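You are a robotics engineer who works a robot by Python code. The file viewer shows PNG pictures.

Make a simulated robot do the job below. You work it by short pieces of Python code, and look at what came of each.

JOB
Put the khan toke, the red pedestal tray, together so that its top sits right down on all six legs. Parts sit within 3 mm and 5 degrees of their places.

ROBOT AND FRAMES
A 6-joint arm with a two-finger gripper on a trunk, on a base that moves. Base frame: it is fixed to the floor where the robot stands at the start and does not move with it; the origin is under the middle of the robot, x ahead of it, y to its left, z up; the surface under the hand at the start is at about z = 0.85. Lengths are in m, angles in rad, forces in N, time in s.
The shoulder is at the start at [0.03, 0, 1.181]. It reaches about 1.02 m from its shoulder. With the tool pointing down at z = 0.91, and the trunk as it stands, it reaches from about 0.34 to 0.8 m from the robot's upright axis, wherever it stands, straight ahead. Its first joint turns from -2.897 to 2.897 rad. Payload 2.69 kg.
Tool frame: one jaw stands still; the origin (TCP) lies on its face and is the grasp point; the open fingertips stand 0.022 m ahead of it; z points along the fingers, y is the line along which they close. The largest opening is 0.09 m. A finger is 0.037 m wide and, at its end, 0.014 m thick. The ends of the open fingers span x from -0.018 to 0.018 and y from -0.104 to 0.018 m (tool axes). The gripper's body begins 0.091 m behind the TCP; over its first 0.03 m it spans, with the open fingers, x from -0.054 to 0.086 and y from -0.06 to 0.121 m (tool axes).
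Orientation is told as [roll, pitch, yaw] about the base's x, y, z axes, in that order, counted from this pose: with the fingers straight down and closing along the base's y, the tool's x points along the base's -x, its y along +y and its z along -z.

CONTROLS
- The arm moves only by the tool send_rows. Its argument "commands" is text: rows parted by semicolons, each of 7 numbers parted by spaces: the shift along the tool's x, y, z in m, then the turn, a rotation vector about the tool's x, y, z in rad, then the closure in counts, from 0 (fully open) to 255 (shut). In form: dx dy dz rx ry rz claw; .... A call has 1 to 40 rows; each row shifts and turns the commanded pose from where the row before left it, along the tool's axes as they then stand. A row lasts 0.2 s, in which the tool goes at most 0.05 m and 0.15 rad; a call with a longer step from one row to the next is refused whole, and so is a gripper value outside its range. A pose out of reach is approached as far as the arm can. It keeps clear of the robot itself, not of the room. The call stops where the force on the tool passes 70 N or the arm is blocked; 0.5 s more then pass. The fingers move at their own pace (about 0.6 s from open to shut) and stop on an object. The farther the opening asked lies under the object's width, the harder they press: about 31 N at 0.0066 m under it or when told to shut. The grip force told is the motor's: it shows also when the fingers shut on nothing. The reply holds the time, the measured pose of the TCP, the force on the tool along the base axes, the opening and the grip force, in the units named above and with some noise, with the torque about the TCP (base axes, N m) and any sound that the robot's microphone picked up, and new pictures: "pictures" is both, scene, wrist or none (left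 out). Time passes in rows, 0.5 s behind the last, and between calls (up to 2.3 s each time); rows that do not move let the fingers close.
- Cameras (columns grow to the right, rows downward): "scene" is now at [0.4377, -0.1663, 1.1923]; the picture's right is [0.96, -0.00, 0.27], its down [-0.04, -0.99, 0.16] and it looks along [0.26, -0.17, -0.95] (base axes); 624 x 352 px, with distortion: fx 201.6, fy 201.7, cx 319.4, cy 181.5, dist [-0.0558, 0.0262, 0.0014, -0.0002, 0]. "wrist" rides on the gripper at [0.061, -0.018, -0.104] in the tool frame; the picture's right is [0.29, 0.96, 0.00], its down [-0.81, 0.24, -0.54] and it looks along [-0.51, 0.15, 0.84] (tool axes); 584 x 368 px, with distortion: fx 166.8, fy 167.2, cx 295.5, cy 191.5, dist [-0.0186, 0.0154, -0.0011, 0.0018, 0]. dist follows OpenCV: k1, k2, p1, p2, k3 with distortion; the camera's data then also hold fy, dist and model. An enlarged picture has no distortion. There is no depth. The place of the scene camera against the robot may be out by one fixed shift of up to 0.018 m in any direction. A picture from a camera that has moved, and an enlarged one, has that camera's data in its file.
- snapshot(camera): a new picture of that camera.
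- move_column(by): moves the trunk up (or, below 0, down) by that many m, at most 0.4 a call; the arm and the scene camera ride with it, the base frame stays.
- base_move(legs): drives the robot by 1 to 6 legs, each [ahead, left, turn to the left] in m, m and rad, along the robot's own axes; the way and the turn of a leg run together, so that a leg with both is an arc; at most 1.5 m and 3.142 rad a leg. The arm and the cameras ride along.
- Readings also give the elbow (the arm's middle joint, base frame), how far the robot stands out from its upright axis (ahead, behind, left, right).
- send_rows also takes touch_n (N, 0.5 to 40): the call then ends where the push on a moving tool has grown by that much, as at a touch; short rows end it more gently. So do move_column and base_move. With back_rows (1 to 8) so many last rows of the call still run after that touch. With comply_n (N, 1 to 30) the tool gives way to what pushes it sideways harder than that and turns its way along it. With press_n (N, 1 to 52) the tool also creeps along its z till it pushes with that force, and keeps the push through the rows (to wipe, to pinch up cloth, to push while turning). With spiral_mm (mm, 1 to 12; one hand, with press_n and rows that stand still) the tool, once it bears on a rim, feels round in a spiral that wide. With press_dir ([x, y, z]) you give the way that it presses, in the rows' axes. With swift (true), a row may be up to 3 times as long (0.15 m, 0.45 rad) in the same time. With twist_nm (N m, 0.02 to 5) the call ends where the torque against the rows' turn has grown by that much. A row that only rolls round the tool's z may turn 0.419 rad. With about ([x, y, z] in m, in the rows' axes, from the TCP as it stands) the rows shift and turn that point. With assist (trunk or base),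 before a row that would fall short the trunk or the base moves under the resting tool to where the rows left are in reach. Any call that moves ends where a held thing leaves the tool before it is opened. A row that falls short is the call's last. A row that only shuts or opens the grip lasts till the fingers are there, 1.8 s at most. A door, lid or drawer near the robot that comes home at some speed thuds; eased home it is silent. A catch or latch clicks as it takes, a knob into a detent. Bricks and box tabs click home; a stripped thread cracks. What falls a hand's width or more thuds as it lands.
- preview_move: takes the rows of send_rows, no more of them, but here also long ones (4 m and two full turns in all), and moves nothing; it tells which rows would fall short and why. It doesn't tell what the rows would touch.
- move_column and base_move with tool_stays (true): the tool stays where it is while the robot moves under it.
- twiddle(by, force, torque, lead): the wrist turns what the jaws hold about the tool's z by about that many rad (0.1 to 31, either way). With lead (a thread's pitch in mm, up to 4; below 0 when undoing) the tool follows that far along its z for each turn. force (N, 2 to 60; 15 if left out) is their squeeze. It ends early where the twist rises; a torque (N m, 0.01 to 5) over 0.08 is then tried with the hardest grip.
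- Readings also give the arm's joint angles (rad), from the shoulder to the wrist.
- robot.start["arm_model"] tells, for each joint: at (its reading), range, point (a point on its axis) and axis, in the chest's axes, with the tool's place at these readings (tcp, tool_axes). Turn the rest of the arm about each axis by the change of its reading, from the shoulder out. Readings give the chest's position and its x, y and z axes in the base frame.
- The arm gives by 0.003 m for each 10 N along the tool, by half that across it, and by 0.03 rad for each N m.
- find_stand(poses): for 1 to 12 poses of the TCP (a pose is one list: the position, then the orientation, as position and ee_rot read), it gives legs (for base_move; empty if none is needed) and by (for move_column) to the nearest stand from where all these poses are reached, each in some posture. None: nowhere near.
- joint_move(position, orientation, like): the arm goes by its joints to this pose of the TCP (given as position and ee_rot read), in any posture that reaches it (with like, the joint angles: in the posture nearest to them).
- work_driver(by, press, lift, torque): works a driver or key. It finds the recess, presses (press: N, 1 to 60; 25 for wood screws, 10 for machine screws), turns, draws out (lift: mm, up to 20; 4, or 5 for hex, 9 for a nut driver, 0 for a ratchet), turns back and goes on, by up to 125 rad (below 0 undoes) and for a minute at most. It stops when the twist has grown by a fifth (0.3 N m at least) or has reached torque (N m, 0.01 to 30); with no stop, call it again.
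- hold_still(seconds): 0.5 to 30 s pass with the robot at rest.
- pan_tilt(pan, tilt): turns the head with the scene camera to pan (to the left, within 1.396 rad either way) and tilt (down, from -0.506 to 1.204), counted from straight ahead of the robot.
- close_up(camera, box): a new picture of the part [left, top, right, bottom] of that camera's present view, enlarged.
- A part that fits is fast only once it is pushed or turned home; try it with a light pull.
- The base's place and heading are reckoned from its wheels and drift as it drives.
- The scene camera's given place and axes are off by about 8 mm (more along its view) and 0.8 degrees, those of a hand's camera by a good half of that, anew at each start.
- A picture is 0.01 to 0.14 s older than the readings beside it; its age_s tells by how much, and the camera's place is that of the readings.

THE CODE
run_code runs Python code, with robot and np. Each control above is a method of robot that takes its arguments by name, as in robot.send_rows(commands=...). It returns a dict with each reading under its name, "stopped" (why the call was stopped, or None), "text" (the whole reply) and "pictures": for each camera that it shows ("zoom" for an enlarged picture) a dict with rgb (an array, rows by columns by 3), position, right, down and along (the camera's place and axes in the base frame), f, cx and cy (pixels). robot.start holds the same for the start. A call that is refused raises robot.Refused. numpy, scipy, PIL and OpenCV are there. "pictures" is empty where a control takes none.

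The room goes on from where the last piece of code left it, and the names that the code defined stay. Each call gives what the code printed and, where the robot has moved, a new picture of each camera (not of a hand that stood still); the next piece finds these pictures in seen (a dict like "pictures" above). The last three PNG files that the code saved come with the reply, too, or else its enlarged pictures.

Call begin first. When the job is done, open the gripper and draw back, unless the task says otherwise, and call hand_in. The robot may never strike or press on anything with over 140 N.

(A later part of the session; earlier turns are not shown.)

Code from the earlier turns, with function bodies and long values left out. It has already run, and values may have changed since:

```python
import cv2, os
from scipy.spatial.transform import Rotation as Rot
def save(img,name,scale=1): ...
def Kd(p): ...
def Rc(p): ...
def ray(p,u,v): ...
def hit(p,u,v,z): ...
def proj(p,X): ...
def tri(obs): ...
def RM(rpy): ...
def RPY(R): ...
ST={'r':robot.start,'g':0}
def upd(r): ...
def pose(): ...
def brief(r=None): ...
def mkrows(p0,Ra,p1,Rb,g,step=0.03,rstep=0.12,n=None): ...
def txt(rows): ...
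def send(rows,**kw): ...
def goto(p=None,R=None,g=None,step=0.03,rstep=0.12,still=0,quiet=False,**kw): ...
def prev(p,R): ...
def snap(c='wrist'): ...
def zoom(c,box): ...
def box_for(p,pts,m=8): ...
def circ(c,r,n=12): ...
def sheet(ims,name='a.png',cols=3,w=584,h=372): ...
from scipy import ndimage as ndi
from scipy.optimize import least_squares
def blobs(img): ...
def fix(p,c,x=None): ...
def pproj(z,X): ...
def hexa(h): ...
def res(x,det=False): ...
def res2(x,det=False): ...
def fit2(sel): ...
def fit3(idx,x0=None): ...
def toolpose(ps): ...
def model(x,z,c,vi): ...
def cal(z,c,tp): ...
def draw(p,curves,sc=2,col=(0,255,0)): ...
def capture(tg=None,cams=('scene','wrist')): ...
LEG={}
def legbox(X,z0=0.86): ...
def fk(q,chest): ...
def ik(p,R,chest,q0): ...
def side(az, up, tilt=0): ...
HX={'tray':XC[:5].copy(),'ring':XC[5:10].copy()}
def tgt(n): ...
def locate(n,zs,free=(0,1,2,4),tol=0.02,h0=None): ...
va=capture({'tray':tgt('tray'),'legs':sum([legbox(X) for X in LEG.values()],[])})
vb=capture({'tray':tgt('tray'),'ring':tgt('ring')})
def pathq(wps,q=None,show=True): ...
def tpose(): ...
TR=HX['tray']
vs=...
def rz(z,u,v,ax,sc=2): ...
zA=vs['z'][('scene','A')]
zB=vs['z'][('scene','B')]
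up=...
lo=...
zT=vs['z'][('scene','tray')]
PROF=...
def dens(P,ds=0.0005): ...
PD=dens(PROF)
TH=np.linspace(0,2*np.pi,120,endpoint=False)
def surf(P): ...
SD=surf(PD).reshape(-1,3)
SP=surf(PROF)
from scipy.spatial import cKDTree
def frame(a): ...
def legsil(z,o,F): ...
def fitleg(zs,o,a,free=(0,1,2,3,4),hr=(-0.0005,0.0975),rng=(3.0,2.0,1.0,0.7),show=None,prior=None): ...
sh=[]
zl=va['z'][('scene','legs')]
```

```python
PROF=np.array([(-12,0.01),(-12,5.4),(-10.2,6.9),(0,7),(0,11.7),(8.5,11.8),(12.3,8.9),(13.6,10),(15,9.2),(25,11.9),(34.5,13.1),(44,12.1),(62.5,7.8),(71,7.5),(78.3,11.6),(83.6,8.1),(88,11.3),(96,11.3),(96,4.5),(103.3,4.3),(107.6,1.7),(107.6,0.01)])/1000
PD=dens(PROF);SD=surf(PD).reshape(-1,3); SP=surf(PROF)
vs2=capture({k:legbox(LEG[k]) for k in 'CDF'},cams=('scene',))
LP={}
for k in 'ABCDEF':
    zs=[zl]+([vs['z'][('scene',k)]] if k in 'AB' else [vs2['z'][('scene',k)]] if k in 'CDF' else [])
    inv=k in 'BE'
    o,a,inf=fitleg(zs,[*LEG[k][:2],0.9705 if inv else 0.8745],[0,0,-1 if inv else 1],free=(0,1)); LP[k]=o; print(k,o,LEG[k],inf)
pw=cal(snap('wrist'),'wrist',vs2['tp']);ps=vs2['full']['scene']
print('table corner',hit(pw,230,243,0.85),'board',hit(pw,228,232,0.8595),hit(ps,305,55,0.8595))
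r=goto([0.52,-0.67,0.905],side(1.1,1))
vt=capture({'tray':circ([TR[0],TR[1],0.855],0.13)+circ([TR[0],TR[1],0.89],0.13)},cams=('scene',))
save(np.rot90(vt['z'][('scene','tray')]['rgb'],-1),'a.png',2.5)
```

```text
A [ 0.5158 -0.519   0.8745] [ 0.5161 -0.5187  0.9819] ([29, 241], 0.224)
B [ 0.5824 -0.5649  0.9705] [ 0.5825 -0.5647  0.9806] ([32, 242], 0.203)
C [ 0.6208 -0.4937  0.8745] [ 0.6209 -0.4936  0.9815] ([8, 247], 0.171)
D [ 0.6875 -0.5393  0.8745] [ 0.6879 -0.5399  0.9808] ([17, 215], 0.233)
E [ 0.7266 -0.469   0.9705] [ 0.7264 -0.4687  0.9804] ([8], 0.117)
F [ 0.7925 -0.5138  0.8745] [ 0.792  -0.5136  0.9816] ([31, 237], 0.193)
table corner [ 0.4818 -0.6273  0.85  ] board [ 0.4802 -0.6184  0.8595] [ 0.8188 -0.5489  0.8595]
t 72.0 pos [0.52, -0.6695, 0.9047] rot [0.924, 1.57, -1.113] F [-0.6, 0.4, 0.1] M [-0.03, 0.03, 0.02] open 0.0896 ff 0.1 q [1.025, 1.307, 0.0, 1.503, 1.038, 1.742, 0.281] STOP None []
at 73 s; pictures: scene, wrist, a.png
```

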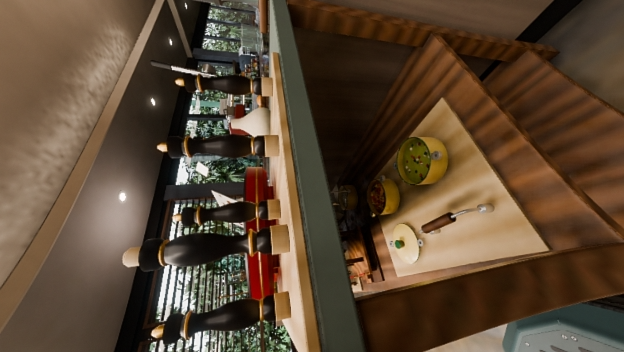

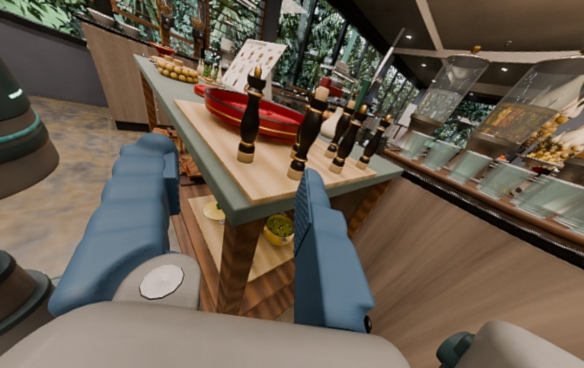

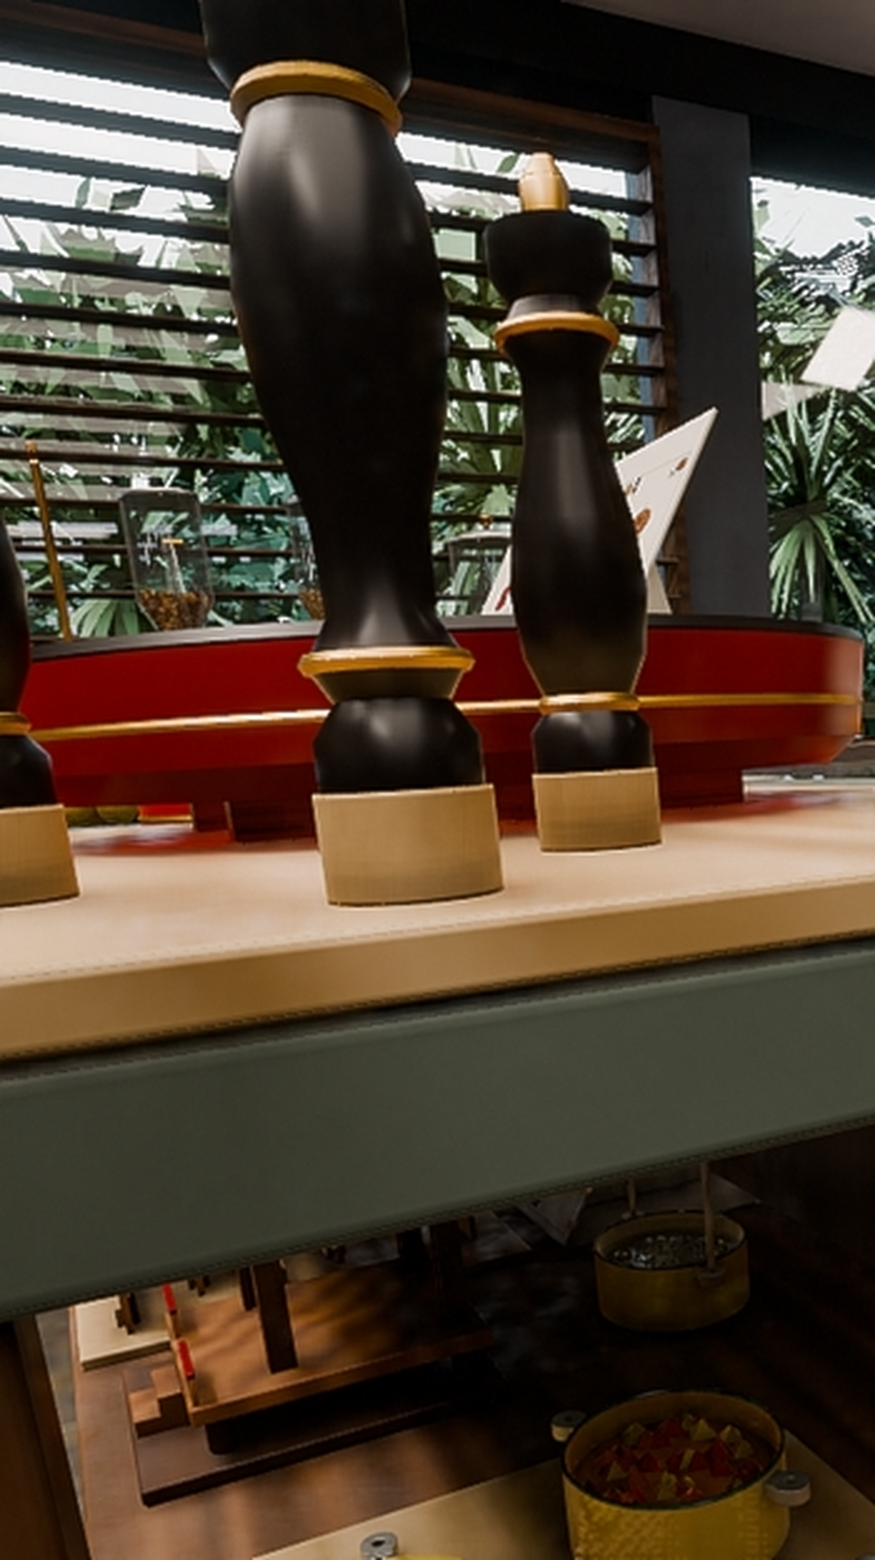

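```python
def servo(p,R,tol=0.0004,rtol=0.004,n=4,pt=(0,0,0),quiet=False,**kw):
    # bring tool point pt (tool axes) to p, with orientation R, by the scene camera's pose
    R=np.array(R,float); R=RM(R) if R.shape==(3,) else R; pt=np.array(pt,float)
    for i in range(n+1):
        p0,Ra=tpose(); e=np.array(p)-(p0+Ra@pt); er=Rot.from_matrix(R@Ra.T).as_rotvec()
        if (np.linalg.norm(e)<tol and np.linalg.norm(er)<rtol) or i==n: break
        Rt=R if np.linalg.norm(er)>=rtol else Ra
        r=send(mkrows(p0,Ra,np.array(p)-Rt@pt,Rt,ST['g'],0.02,0.1)+[[0]*6+[ST['g']]],**kw)
        if r['stopped']: brief(r); break
    if not quiet: print('servo',i,(e*1000).round(2),(er*1000).round(1),'F',ST['r']['wrist_force'])
    return p0,Ra
for p,R in [([0.54,-0.67,1.12],side(1.1,1)),([0.56,-0.64,1.13],[0,0,1.1-np.pi]),([0.53,-0.52,1.08],[0,0,-0.5])]:
    r=goto(p,R)
    if r['stopped']:break
ST['g']=135
Rg=RM([0,0,0]); 
goto(LP['A']*[1,1,0]+Rg[:,1]*0.018+[0,0,1.02],Rg)
servo(LP['A']*[1,1,0]+Rg[:,1]*0.018+[0,0,1.02],Rg)
```

```text
t 74.6 pos [0.5392, -0.671, 1.1198] rot [-1.674, 1.569, 2.559] F [0.0, 0.8, -0.5] M [0.02, -0.04, 0.0] open 0.0896 ff 0.1 q [1.002, 0.862, 0.0, 1.703, 1.121, 1.845, 0.51] STOP None []
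t 77.9 pos [0.559, -0.6398, 1.129] rot [0.005, -0.003, -2.037] F [0.6, -0.3, -1.2] M [0.01, -0.01, 0.05] open 0.0896 ff 0.0 q [0.497, 0.328, 0.0, 1.857, -0.003, 0.949, 1.541] STOP None []
t 81.1 pos [0.5318, -0.5195, 1.0808] rot [-0.001, 0.003, -0.496] F [-0.2, 0.4, 0.0] M [-0.02, 0.01, -0.02] open 0.0896 ff 0.1 q [0.283, 0.253, 0.0, 2.126, -0.002, 0.763, 0.218] STOP None []
t 82.5 pos [0.5151, -0.5006, 1.0199] rot [0.001, -0.008, -0.005] F [-0.2, -1.1, -0.1] M [0.0, 0.02, 0.01] open 0.0432 ff 0.0 q [0.251, 0.328, 0.0, 2.241, 0.003, 0.565, -0.248] STOP None []
servo 4 [0.45 0.89 0.49] [-2.  -6.9  6. ] F [0.7, 0.2, 0.5]
at 85 s; pictures: scene, wrist
```

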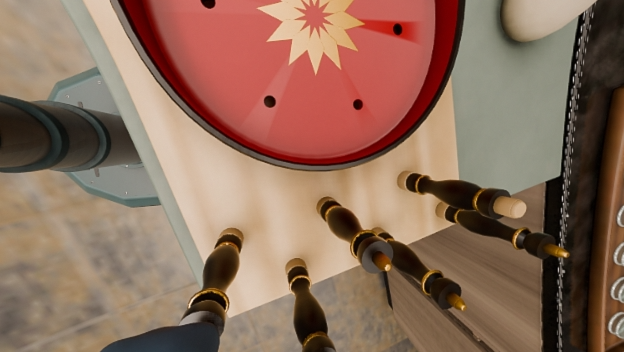

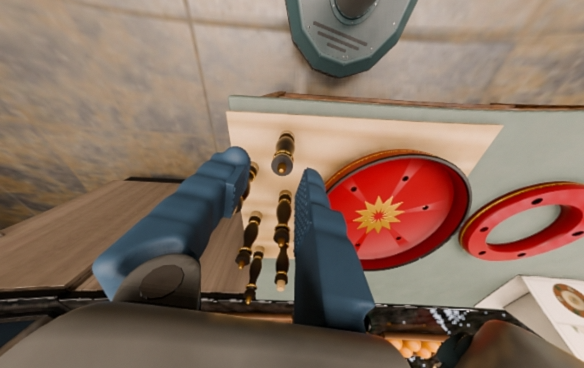

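```python
def rel(d=(0,0,0),w=(0,0,0),n=1,still=1,R=None,**kw):
    # shift d and turn w given in base axes
    Ra=pose()[1] if R is None else R
    return send(mkrows(np.zeros(3),Ra,np.array(d,float),Rot.from_rotvec(w).as_matrix()@Ra,ST['g'],n=n)+[[0]*6+[ST['g']]]*still,**kw)
pa,Ra=tpose()
for d in [(0,0,0),(0,0,0),(.0005,0,0),(.0005,0,0),(.0005,0,0),(-.0005,0,0),(-.0005,0,0),(-.0005,0,0),(0,.001,0),(0,.001,0),(0,-.001,0),(0,-.001,0),(0,0,.002),(0,0,-.002),(0,0,-.002),(0,0,.002)]:
    r=rel(d); p,R=tpose(); print(d,((p-pa)*1000).round(2),(Rot.from_matrix(R@Ra.T).as_rotvec()*1000).round(1),'read',((np.array(r['position'])-pa)*1000).round(1),r['joint angles'])
```

```text
(0, 0, 0) [-0.03  0.07  0.11] [-0.2 -0.3  0.6] read [0.  0.6 0.2] [0.253, 0.335, 0.0, 2.229, 0.0, 0.581, -0.246]
(0, 0, 0) [-0.02  0.07  0.11] [-0.2 -0.4  0.7] read [0.  0.7 0.2] [0.253, 0.335, 0.0, 2.229, 0.0, 0.581, -0.248]
(0.0005, 0, 0) [0.49 0.86 0.41] [-0.3 -0.4  0.8] read [1.1 0.9 1.2] [0.25, 0.335, 0.0, 2.229, 0.0, 0.581, -0.244]
(0.0005, 0, 0) [ 1.47  0.38 -0.  ] [0.  0.  0.7] read [ 0.7  0.6 -0.6] [0.251, 0.339, 0.0, 2.225, 0.0, 0.583, -0.246]
(0.0005, 0, 0) [1.48 0.27 0.2 ] [-0.1 -0.3  0.7] read [ 0.7  0.5 -0.5] [0.251, 0.337, 0.0, 2.225, 0.0, 0.583, -0.246]
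(-0.0005, 0, 0) [1.48 0.27 0.2 ] [-0.1 -0.4  0.7] read [ 0.7  0.5 -0.5] [0.251, 0.337, 0.0, 2.225, 0.0, 0.583, -0.246]
(-0.0005, 0, 0) [0.42 0.86 1.29] [-0.3 -1.1  0.7] read [0.4 1.1 1.2] [0.25, 0.333, 0.0, 2.229, 0.0, 0.583, -0.244]
(-0.0005, 0, 0) [0.6  0.77 1.1 ] [-0.1 -0.4  0.8] read [0.5 1.1 1. ] [0.25, 0.333, 0.0, 2.227, 0.0, 0.583, -0.244]
(0, 0.001, 0) [0.19 1.57 0.81] [-0.2 -0.5  0.7] read [1.  1.9 1. ] [0.25, 0.333, 0.0, 2.229, 0.0, 0.583, -0.244]
(0, 0.001, 0) [0.31 3.25 0.53] [-0.4 -0.2  1. ] read [ 1.2  3.  -0.2] [0.244, 0.333, 0.0, 2.231, 0.0, 0.581, -0.239]
(0, -0.001, 0) [0.36 1.59 0.37] [ 0.2 -0.4  0.5] read [1.1 1.8 1.4] [0.248, 0.335, 0.0, 2.229, 0.002, 0.581, -0.244]
(0, -0.001, 0) [ 0.37 -0.01  0.17] [ 0.2 -0.4  0.6] read [ 0.6 -0.1  0.1] [0.253, 0.335, 0.0, 2.229, 0.0, 0.581, -0.248]
(0, 0, 0.002) [0.32 0.66 2.2 ] [-0.3 -1.   0.7] read [0.6 1.8 2.3] [0.251, 0.332, 0.0, 2.227, 0.0, 0.586, -0.246]
(0, 0, -0.002) [0.17 0.97 0.31] [-0.1  0.   0.7] read [-0.3  1.8  0.9] [0.25, 0.335, 0.0, 2.229, 0.0, 0.581, -0.244]
(0, 0, -0.002) [ 0.27  0.38 -1.1 ] [ 0.  -0.1  0.7] read [ 1.2  0.4 -0.9] [0.251, 0.339, 0.0, 2.229, 0.0, 0.578, -0.246]
(0, 0, 0.002) [0.11 0.76 0.8 ] [-0.3 -0.9  0.7] read [0.9 0.9 1.4] [0.251, 0.333, 0.0, 2.229, 0.0, 0.581, -0.246]
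at 93 s; pictures: scene, wrist
```

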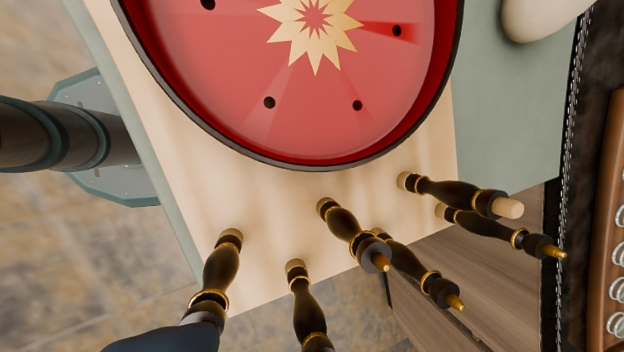

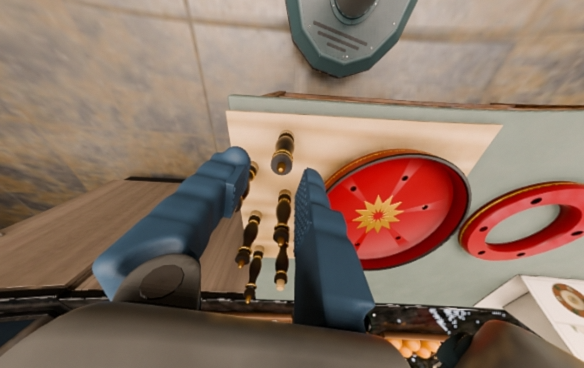

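```python
def servo(p,R=None,tol=0.0006,rtol=0.009,n=3,pt=(0,0,0),quiet=False,gain=0.8,**kw):
    if R is not None:
        R=np.array(R,float); R=RM(R) if R.shape==(3,) else R
    pt=np.array(pt,float)
    for i in range(n+1):
        p0,Ra=tpose(); e=np.array(p)-(p0+Ra@pt); er=np.zeros(3) if R is None else Rot.from_matrix(R@Ra.T).as_rotvec()
        if (np.linalg.norm(e)<tol and np.linalg.norm(er)<rtol) or i==n: break
        Rt=Rot.from_rotvec(er*(1 if np.linalg.norm(er)>0.03 else 0.6)).as_matrix()@Ra if np.linalg.norm(er)>=rtol else Ra
        g=1 if np.linalg.norm(e)>0.003 else gain
        r=send(mkrows(p0,Ra,p0+Ra@pt+g*e-Rt@pt,Rt,ST['g'],0.02,0.1)+[[0]*6+[ST['g']]],**kw)
        if r['stopped']: brief(r); p0,Ra=tpose(); break
    if not quiet: print('servo',i,(e*1000).round(2),(er*1000).round(1),'F',ST['r']['wrist_force'])
    return p0,Ra
servo(LP['A']*[1,1,0]+Rg[:,1]*0.017+[0,0,1.01],Rg)
r=rel([0,0,-0.0415],n=5,touch_n=4);brief()
servo(LP['A']*[1,1,0]+Rg[:,1]*0.0125+[0,0,0.9685],Rg,touch_n=4)
z=zoom('wrist',[220,130,350,260]); save(z['rgb'],'a.png',2)
```

```text
servo 1 [ 0.25  0.21 -0.49] [-2.  -6.2  5.2] F [-0.1, 0.4, 0.5]
t 96.0 pos [0.5164, -0.5028, 0.9678] rot [0.002, 0.007, -0.005] F [0.9, 0.3, 0.8] M [0.02, 0.01, 0.04] open 0.0432 ff 0.0 q [0.253, 0.452, 0.0, 2.248, 0.0, 0.447, -0.248] STOP None []
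servo 3 [ 0.48  0.4  -0.02] [6.3 1.7 5.2] F [0.0, -0.6, 0.9]
at 98 s; pictures: scene, wrist, a.png
```

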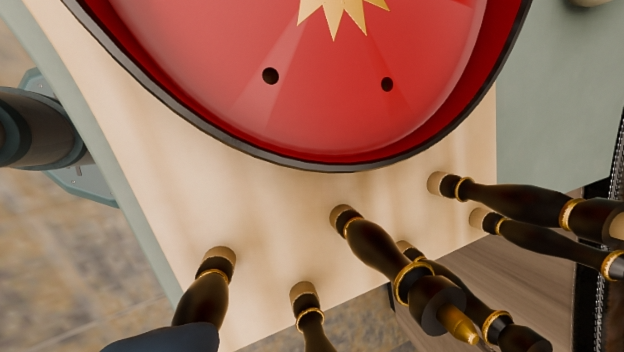

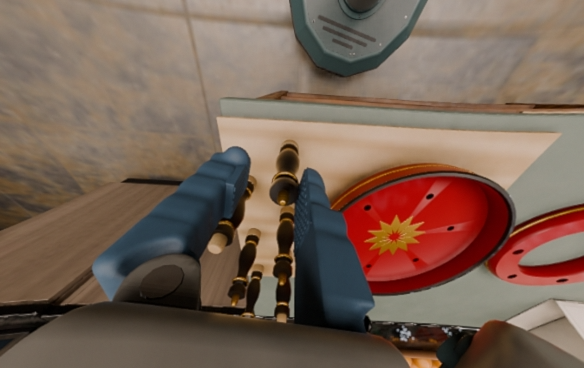

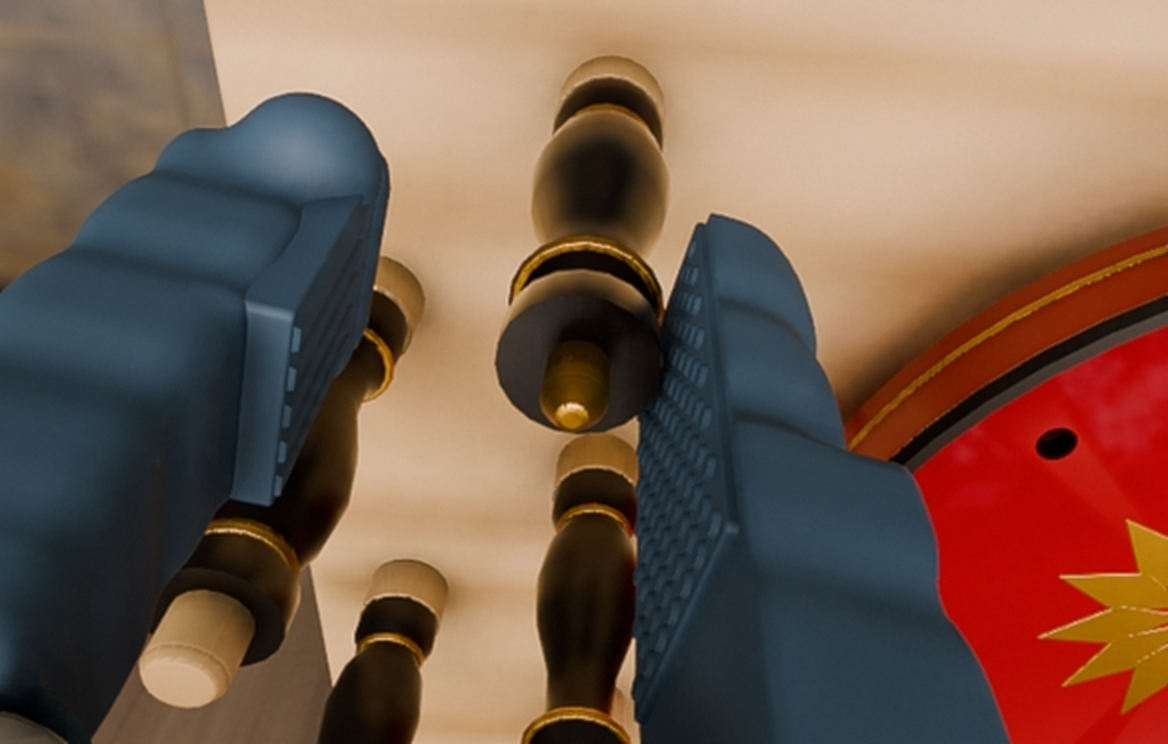

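```python
def grip(g,n=3,show=True):
    ST['g']=g; r=send([[0]*6+[g]]*n)
    if show: print('g',g,'open',r['opening'],'ff',r['finger_force'],'F',r['wrist_force'],'M',r['moment'],r['stopped'])
    return r
for g in (170,180,189,198,207,216): grip(g)
z=zoom('wrist',[220,130,350,260]); save(z['rgb'],'a.png',2)
```

```text
g 170 open 0.0296 ff 0.1 F [0.2, 0.6, 0.2] M [-0.02, -0.01, 0.0] None
g 180 open 0.027 ff 0.0 F [0.8, 0.5, -0.2] M [-0.03, -0.01, -0.02] None
g 189 open 0.0234 ff 0.0 F [0.1, -0.5, 0.0] M [-0.01, 0.02, 0.04] None
g 198 open 0.0216 ff 5.7 F [-0.4, 0.0, 0.4] M [0.03, 0.01, 0.02] None
g 207 open 0.021 ff 17.5 F [0.2, 0.9, 0.7] M [-0.01, -0.02, -0.01] None
g 216 open 0.0208 ff 30.2 F [0.3, 0.4, 0.5] M [0.02, -0.02, 0.0] None
at 103 s; pictures: scene, wrist, a.png
```

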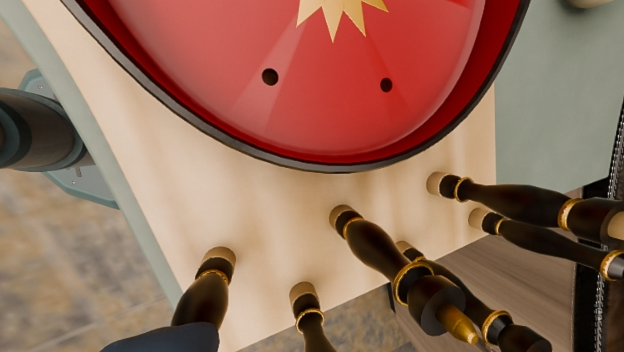

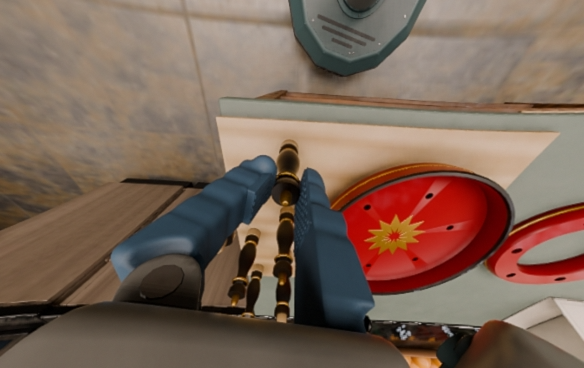

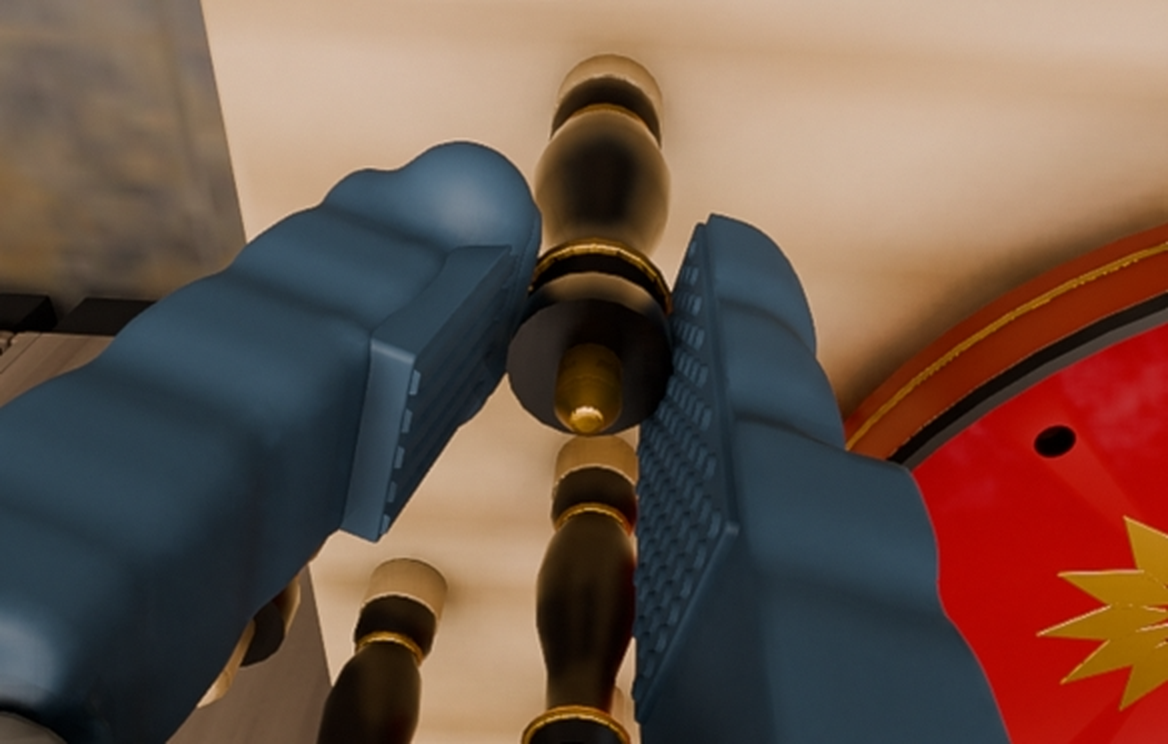

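```python
r=rel([0,0,0.025],n=5,touch_n=6);brief()
def inhand(o_t,a_t,cams=('scene','wrist'),show=True,**kw):
    # o_t,a_t: guess of the leg's foot-shoulder point and axis (to the pin) in tool axes
    upd(robot.hold_still(seconds=0.5))
    ps=snap('scene');tp=toolpose(ps);p0,Ra=tp
    o=p0+Ra@o_t;a=Ra@np.array(a_t,float);F=frame(a)
    pts=[o+F@[0.018*np.cos(t),0.018*np.sin(t),h] for t in np.arange(6)*1.047 for h in(-0.014,0.108)]
    zs=[]
    for c in cams:
        p=cal(ps if c=='scene' else snap(c),c,tp); b=box_for(p,pts,3)
        if b: zs.append(cal(zoom(c,b),c,tp))
    sh=[]; o,a,inf=fitleg(zs,o,a,show=sh,**kw)
    ot,at=Ra.T@(o-p0),Ra.T@a
    print('inhand',(ot*1000).round(2),'axis',(at).round(4),'head',((ot+at*0.09)*1000).round(2),inf,'| world',o,a.round(4))
    if show: sheet(sh,cols=2,w=780,h=470)
    return ot,at
if not r['stopped']:
    rel([0,0.0,0.02],n=2)
    ot,at=inhand(np.array([0,-0.011,0.094]),[0,0,-1])
```

```text
t 104.8 pos [0.5158, -0.5064, 0.9943] rot [-0.003, -0.003, -0.006] F [-0.8, 0.2, -0.1] M [0.0, -0.03, -0.02] open 0.0208 ff 30.2 q [0.262, 0.389, 0.0, 2.246, -0.003, 0.499, -0.251] STOP None []
inhand [ -0.91 -11.71  93.53] axis [ 0.0058  0.0154 -0.9999] head [ -0.39 -10.33   3.54] ([115, 72], 0.103) | world [ 0.5164 -0.5176  0.9204] [-0.0091  0.0183  0.9998]
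at 106 s; pictures: scene, wrist, a.png
```

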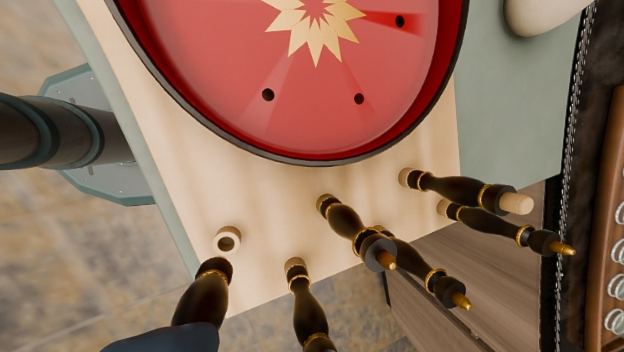

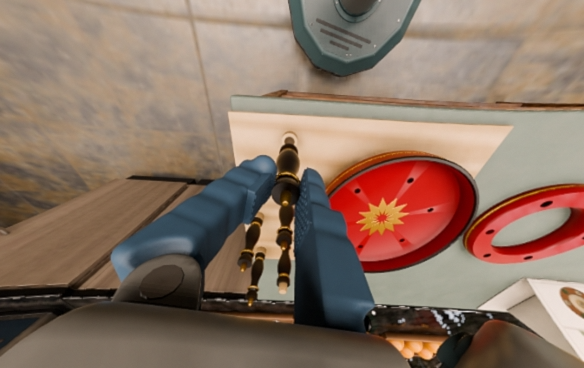

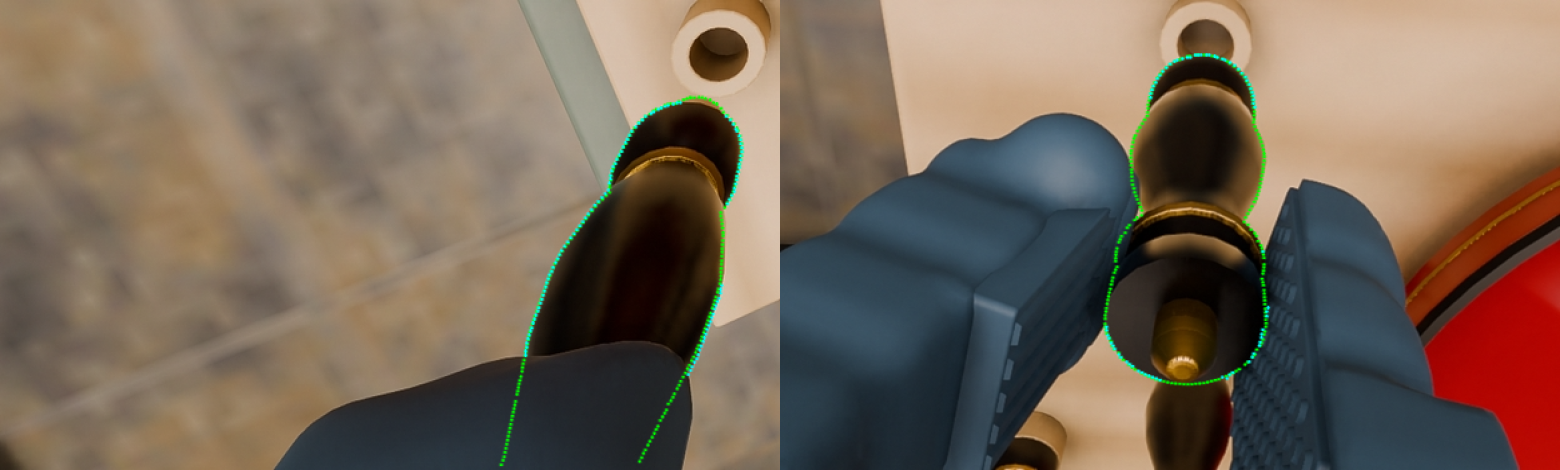

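```python
def upright(Rn,at):
    a=Rn@at; w=np.cross(a,[0,0,1]); s=np.linalg.norm(w)
    return Rot.from_rotvec(w/max(s,1e-9)*np.arctan2(s,a[2])).as_matrix()@Rn
def hover(k,ot,at,yaw=0.0,gap=0.005):
    H=hexa(HX['ring'])[k]; R=upright(RM([0,0,yaw]),at)
    p=pose()[0]; goto([p[0],p[1],1.115],None,quiet=True)
    tip=ot-at*0.012
    P=H-R@tip
    r=goto([P[0],P[1],1.115],R,quiet=True)
    r=goto(P+[0,0,0.05],R,quiet=True)
    v=capture({'ring':tgt('ring')}); 
    h=locate('ring',[z for z in v['z'].values()],free=(0,1,4)); print('ring moved',((h-HX['ring'])*1000).round(2)); HX['ring']=h
    ot,at=inhand(ot,at); tip=ot-at*0.012; H=hexa(h)[k]; R=upright(RM([0,0,yaw]),at)
    servo(H+[0,0,0.02],R,pt=tip,n=2,quiet=True)
    servo(H+[0,0,gap],R,pt=tip,tol=0.0005,n=4,touch_n=4)
    return ot,at
ot,at=hover(1,ot,at)
```

```text
ring 6 [ 0.5568  0.0121  0.8719  0.086  -0.2722] rms 0.06
ring moved [ 0.   -0.14  0.    0.   -0.24]
inhand [ -0.89 -11.46  93.71] axis [ 0.0045  0.013  -0.9999] head [ -0.49 -10.29   3.72] ([127, 96], 0.077) | world [0.6178 0.0738 0.9338] [ 0.0061 -0.0055  1.    ]
servo 1 [ 0.24 -0.03  0.09] [-5.6 -5.9  0.8] F [0.3, 0.5, -0.6]
at 118 s; pictures: scene, wrist, a.png
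```

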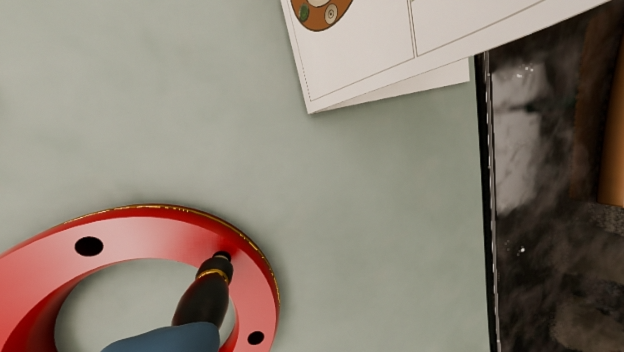

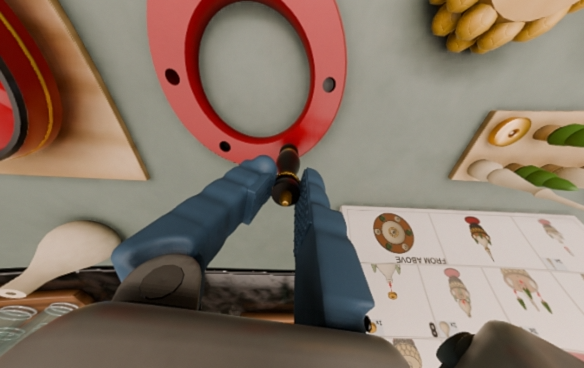

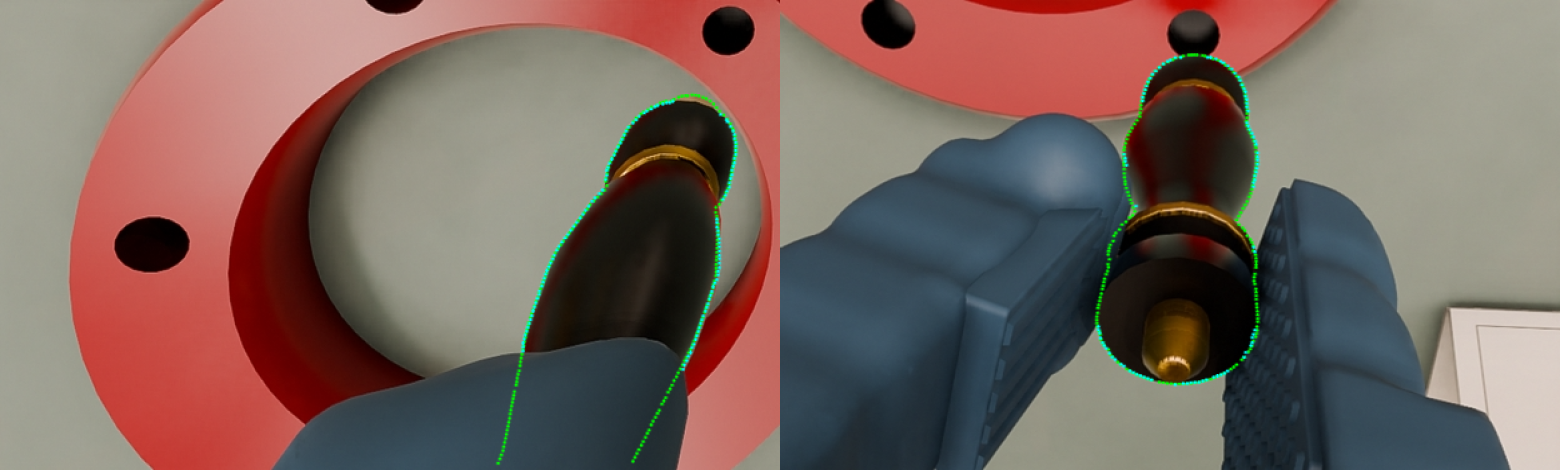

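```python
def legstate(H,ot,at):
    p0,Ra=tpose(); o=p0+Ra@ot; a=Ra@at
    print('  shoulder-hole mm',((o-H)*1000).round(2),'tilt mrad',(a[:2]*1000).round(1),'F',ST['r']['wrist_force'],'M',ST['r']['moment'],ST['r']['stopped'], [l for l in ST['r']['text'].split('\n') if 'sound' in l or 'heard' in l])
    return o-H
def lower(H,ot,at,tn=4,steps=(0.008,0.005,0.003,0.003,0.002)):
    for d in steps:
        r=rel([0,0,-d],n=max(2,int(d/0.001)),still=2,touch_n=tn); e=legstate(H,ot,at)
        if r['stopped'] or r['wrist_force'][2]>tn*0.7: break
    return e
H=hexa(HX['ring'])[1]
e=lower(H,ot,at); print(ST['r']['text'])
```

```text
shoulder-hole mm [-0.46 -0.27  9.73] tilt mrad [ 5.8 -5.4] F [0.6, 1.0, -0.1] M [0.02, 0.05, 0.01] None []
  shoulder-hole mm [0.13 0.26 4.61] tilt mrad [ 5.9 -5.6] F [-0.3, -1.1, -0.2] M [-0.01, 0.04, -0.01] None []
  shoulder-hole mm [-0.21 -0.33  1.81] tilt mrad [ 6.1 -5.7] F [-0.2, 0.2, -0.7] M [-0.01, -0.02, -0.02] None []
  shoulder-hole mm [ 0.1   0.05 -0.07] tilt mrad [ 6.1 -5.6] F [0.2, -0.5, 0.8] M [0.02, -0.02, 0.03] stopped in row 5: the force on the tool changed by as much as was asked; the commanded pose now lies on the row's line, as far along as the tool got []
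t: 124.1
position: [0.618, 0.0823, 0.9661]
ee_rot: [0.019, 0.01, 0.001]
wrist_force: [0.2, -0.5, 0.8]
mean force: [0.05, -0.34, 2.99]
moment: [0.02, -0.02, 0.03]
opening: 0.0208
finger_force: 29.7
joint angles: [-0.761, 0.96, 0.0, 1.199, 0.024, 0.974, 0.747]
elbow: [0.3782, -0.1553, 1.3835]
joints allow a turn about the tool's z of: [2.269, -3.665]
trunk travel left (down, up): [-0.25, 0.29]
robot x, y, heading: [0.0874, -0.3982, -0.003]
stands out: [0.597, 0.27, 0.603, 0.27]
chest position: [0.0921, -0.3973, 1.1811]
chest axes: [[1.0, 0.0003, -0.0031], [-0.0003, 1.0, -0.0026], [0.0031, 0.0026, 1.0]]
head pan, tilt: [-0.272, 0.168]
stopped in row 5: the force on the tool changed by as much as was asked; the commanded pose now lies on the row's line, as far along as the tool got
at 124 s; pictures: scene, wrist
```

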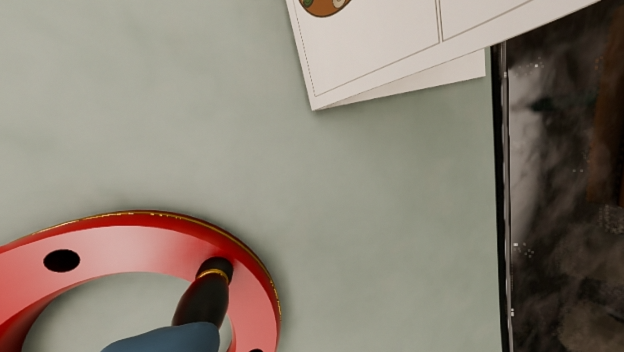

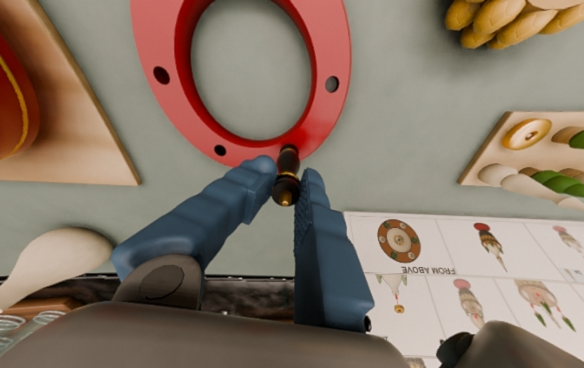

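```python
r=send([[0]*6+[ST['g']]]*8,press_n=10); legstate(H,ot,at); print(r['text'].split('\n')[-1], r.get('mean force'))
for d in (0.002,0.002,0.002):
    r=rel([0,0,d],n=2,still=4); e=legstate(H,ot,at); print(r.get('mean force'))
    if e[2]>0.001: break
```

```text
shoulder-hole mm [ 0.24  0.12 -0.19] tilt mrad [ 5.6 -0.8] F [-0.2, -0.3, 8.5] M [-0.16, 0.01, 0.02] None []
head pan, tilt: [-0.272, 0.168] [-1.01, -0.54, 9.56]
  shoulder-hole mm [ 0.32  0.17 -0.22] tilt mrad [ 5.2 -1.9] F [-0.1, -0.8, 6.4] M [-0.19, -0.05, 0.01] None []
[-0.67, -0.41, 6.3]
  shoulder-hole mm [ 0.4   0.12 -0.18] tilt mrad [ 6.  -4.6] F [-0.5, 0.7, 1.5] M [-0.02, 0.0, -0.01] None []
[-0.12, 0.23, 1.77]
  shoulder-hole mm [0.5  0.25 1.13] tilt mrad [ 6.  -5.5] F [-0.1, -0.1, 0.0] M [0.01, -0.01, 0.04] None []
[0.13, -0.29, -0.31]
at 130 s; pictures: scene, wrist
```

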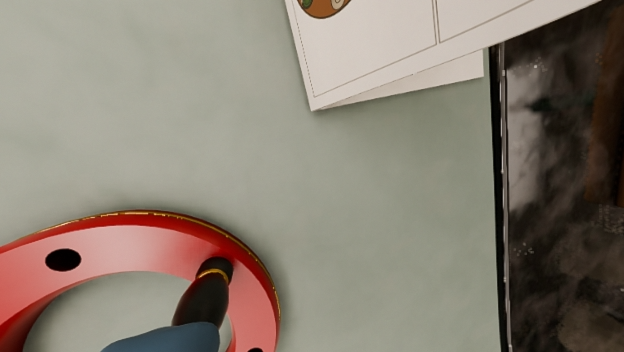

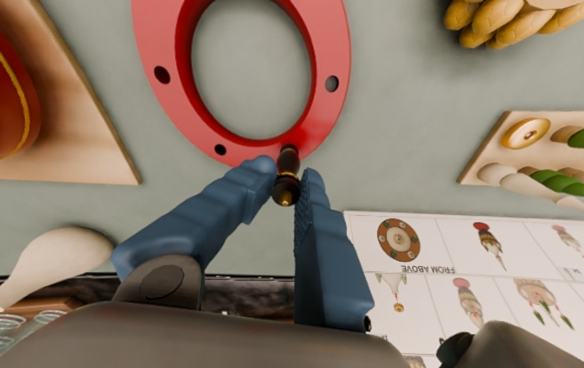

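```python
def release(up=0.06):
    for g in (200,185,135): grip(g,2,show=False)
    Ra=pose()[1]
    rel(Ra[:,1]*0.005,n=2,touch_n=4)
    r=rel([0,0,0.04],n=4,touch_n=4)
    if r['stopped']: brief(); return
    rel([0,0,up],n=2); brief()
def checkleg(P,inv=False,show=True,cams=('scene','wrist'),free=(0,1,2,3,4)):
    P=np.array(P); o=P+[0,0,0.096] if inv else P
    v=capture({'l':circ(P,0.02,6)+circ(P+[0,0,0.112],0.02,6)},cams=cams); sh=[]
    o2,a,inf=fitleg(list(v['z'].values()),o,[0,0,-1 if inv else 1],show=sh,free=free)
    print('leg off mm',((o2-o)*1000).round(2),'tilt mrad',(a[:2]*1000).round(1),inf)
    if show: sheet(sh,'b.png',cols=2,w=780,h=470)
    return o2,a
lower(H,ot,at,tn=2.5,steps=(0.002,0.001))
release()
checkleg(H)
```

```text
shoulder-hole mm [ 0.61  0.35 -0.2 ] tilt mrad [ 6.  -4.8] F [0.1, 0.1, 0.7] M [-0.04, -0.01, -0.01] None []
  shoulder-hole mm [ 0.25  0.56 -0.14] tilt mrad [ 3.6 -3.5] F [0.0, 0.1, 0.6] M [0.01, -0.06, -0.01] stopped in row 4: the force on the tool changed by as much as was asked; the commanded pose now lies on the row's line, as far along as the tool got []
t 139.1 pos [0.6172, 0.0882, 1.066] rot [0.019, 0.005, -0.002] F [-0.1, -0.6, 0.5] M [0.01, -0.01, 0.0] open 0.0426 ff 0.1 q [-0.77, 0.85, 0.0, 1.129, 0.017, 1.148, 0.764] STOP None []
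leg off mm [ 0.15  0.77 -0.2 ] tilt mrad [4.9 2.8] ([64, 57], 0.1)
at 140 s; pictures: scene, wrist, b.png
```

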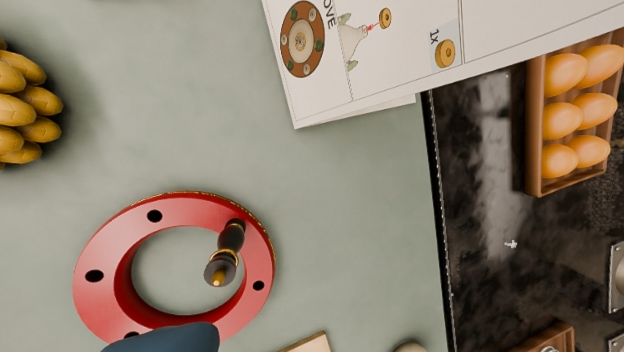

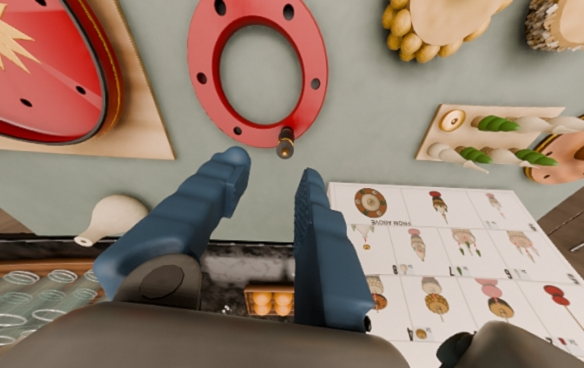

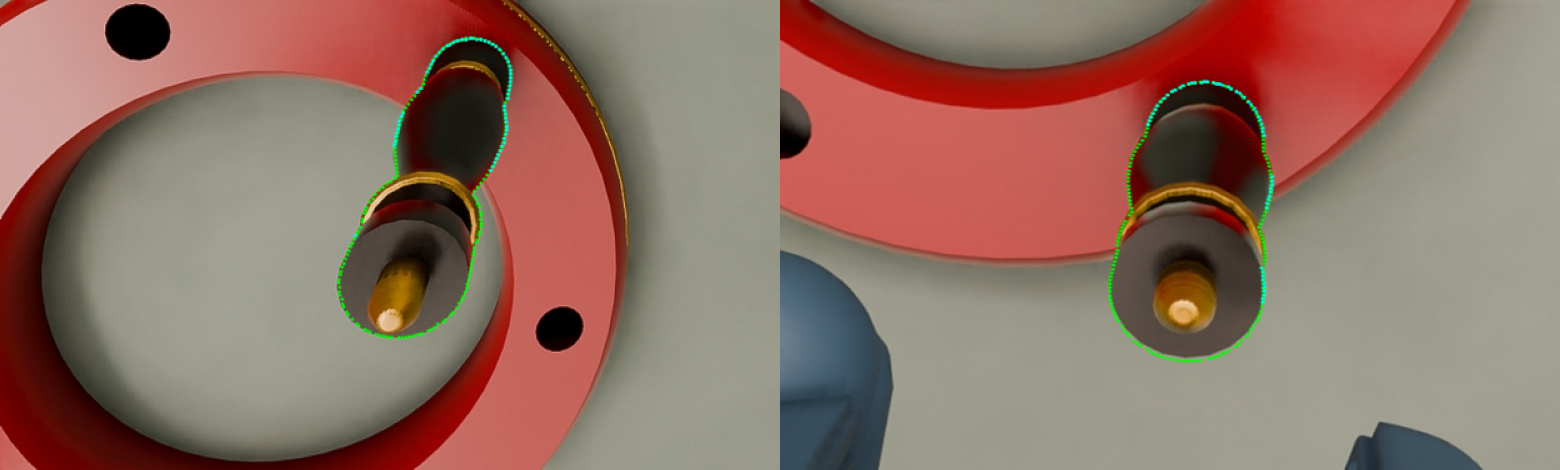

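```python
def pick(P,yaw=0.245):
    R=RM([0,0,yaw]); P=np.array([P[0],P[1],0.]); ST['g']=135
    p=pose()[0]
    if p[2]<1.08: goto([p[0],p[1],1.09],None,quiet=True)
    goto(P+R[:,1]*0.017+[0,0,1.07],R,quiet=True)
    servo(P+R[:,1]*0.017+[0,0,1.015],R,n=2,tol=0.001,quiet=True)
    r=rel([0,0,-0.0465],n=5,touch_n=4)
    assert not r['stopped'],r['text']
    servo(P+R[:,1]*0.0112+[0,0,0.9685],R,touch_n=4)
    for g in (180,192,200,208): grip(g,2,show=False)
    r=grip(217); assert 0.018<r['opening']<0.024
    r=rel([0,0,0.025],n=5,touch_n=6); assert not r['stopped'],r['text']
    rel([0,0,0.02],n=2)
    return inhand(np.array([0,-0.0107,0.094]),[0,0,-1])
ot,at=pick(LP['C'])
ot,at=hover(2,ot,at,yaw=0.0)
```

```text
servo 1 [-0.53  0.12  0.08] [-3.  -4.3 -0.2] F [0.4, 0.3, -0.1]
g 217 open 0.0212 ff 30.2 F [-0.2, 0.5, 1.2] M [0.09, -0.02, -0.02] None
inhand [ -0.22 -11.26  93.6 ] axis [ 0.0089  0.007  -0.9999] head [  0.58 -10.63   3.6 ] ([62, 83], 0.132) | world [ 0.6209 -0.4937  0.9204] [-0.0084  0.0085  0.9999]
ring 4 [ 0.5568  0.0121  0.8719  0.086  -0.2722] rms 0.06
ring moved [0.01 0.03 0.   0.   0.05]
inhand [ -0.13 -11.26  94.45] axis [ 0.0008  0.0093 -1.    ] head [ -0.05 -10.42   4.45] ([122, 107], 0.103) | world [0.5358 0.0946 0.9326] [0.0042 0.0001 1.    ]
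servo 4 [ 0.05  0.54 -0.16] [-0.  -4.2  2.2] F [-0.7, -1.0, -0.4]
at 169 s; pictures: scene, wrist, a.png
```

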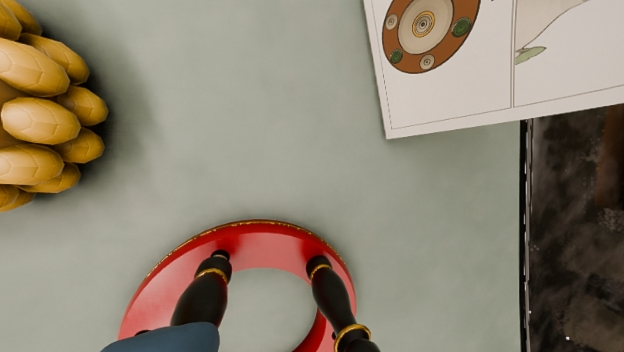

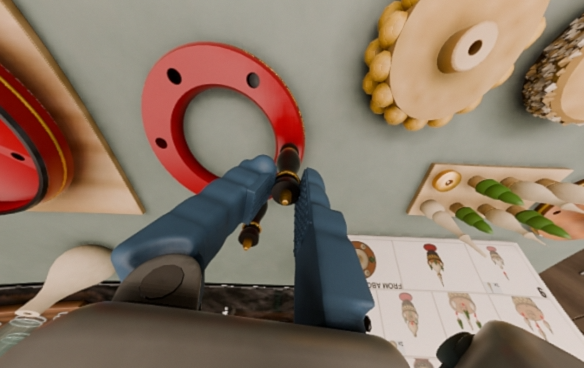

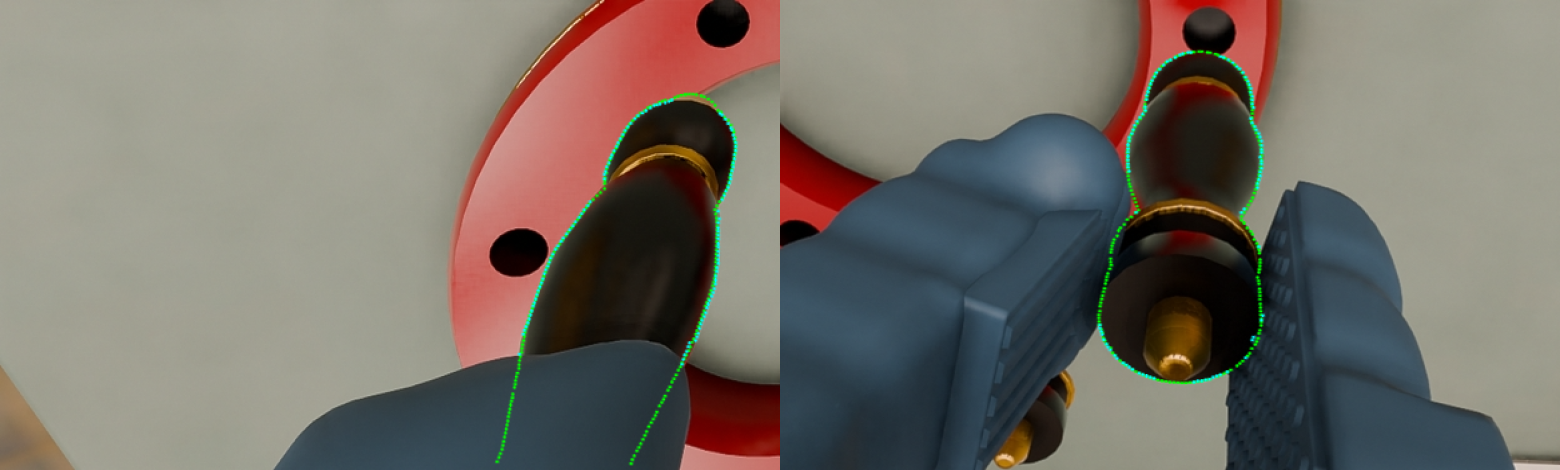

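```python
def seat(k,ot,at):
    H=hexa(HX['ring'])[k]
    e=lower(H,ot,at,tn=3.5,steps=(0.008,0.006,0.004,0.002))
    assert abs(e[2])<0.0012 and np.linalg.norm(e[:2])<0.0015,'not seated'
    release(); return checkleg(H)
seat(2,ot,at)
ot,at=pick(LP['D'])
ot,at=hover(0,ot,at,yaw=0.0)
```

```text
shoulder-hole mm [ 0.29 -0.15  9.17] tilt mrad [4.2 0.1] F [0.8, -0.3, -1.3] M [-0.01, 0.02, 0.0] None []
  shoulder-hole mm [0.71 0.37 2.35] tilt mrad [ 4.1 -0.1] F [-0.1, -0.1, 0.5] M [-0.01, -0.02, 0.01] None []
  shoulder-hole mm [ 0.13  0.02 -0.47] tilt mrad [ 4.5 -0.4] F [-0.4, 0.7, 1.9] M [-0.01, -0.01, 0.0] None []
  shoulder-hole mm [ 0.16  0.06 -0.51] tilt mrad [3.6 1.4] F [-0.1, 0.4, 4.3] M [-0.07, 0.0, 0.0] None []
t 182.6 pos [0.5337, 0.1109, 1.0619] rot [0.006, 0.008, -0.001] F [-0.1, 0.6, 0.2] M [0.0, 0.02, -0.01] open 0.0427 ff 0.0 q [-0.883, 0.757, 0.0, 1.314, 0.01, 1.068, 0.881] STOP None []
leg off mm [ 0.18  0.62 -0.21] tilt mrad [3.3 2.2] ([66, 83], 0.104)
servo 1 [-0.05  0.14 -0.28] [-3.6  5.1  1.1] F [0.1, 0.1, -0.1]
g 217 open 0.0212 ff 30.2 F [-0.3, -0.3, 1.9] M [0.01, 0.01, -0.02] None
inhand [  0.31 -11.37  94.1 ] axis [ 0.0037  0.008  -1.    ] head [  0.64 -10.65   4.11] ([100, 90], 0.177) | world [ 0.6876 -0.539   0.9194] [-0.0096  0.0075  0.9999]
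ring 3 [ 0.5568  0.0121  0.8719  0.086  -0.2724] rms 0.06
ring moved [-0.08 -0.04  0.    0.   -0.28]
inhand [  0.47 -11.13  94.41] axis [ 0.0002  0.0076 -1.    ] head [  0.49 -10.45   4.41] ([114, 99], 0.097) | world [ 0.638  -0.0121  0.9333] [0.0105 0.0062 0.9999]
servo 1 [-0.24 -0.24  0.33] [-1.5 -2.8 -0.9] F [1.3, 0.4, 0.1]
at 211 s; pictures: scene, wrist, b.png, a.png
```

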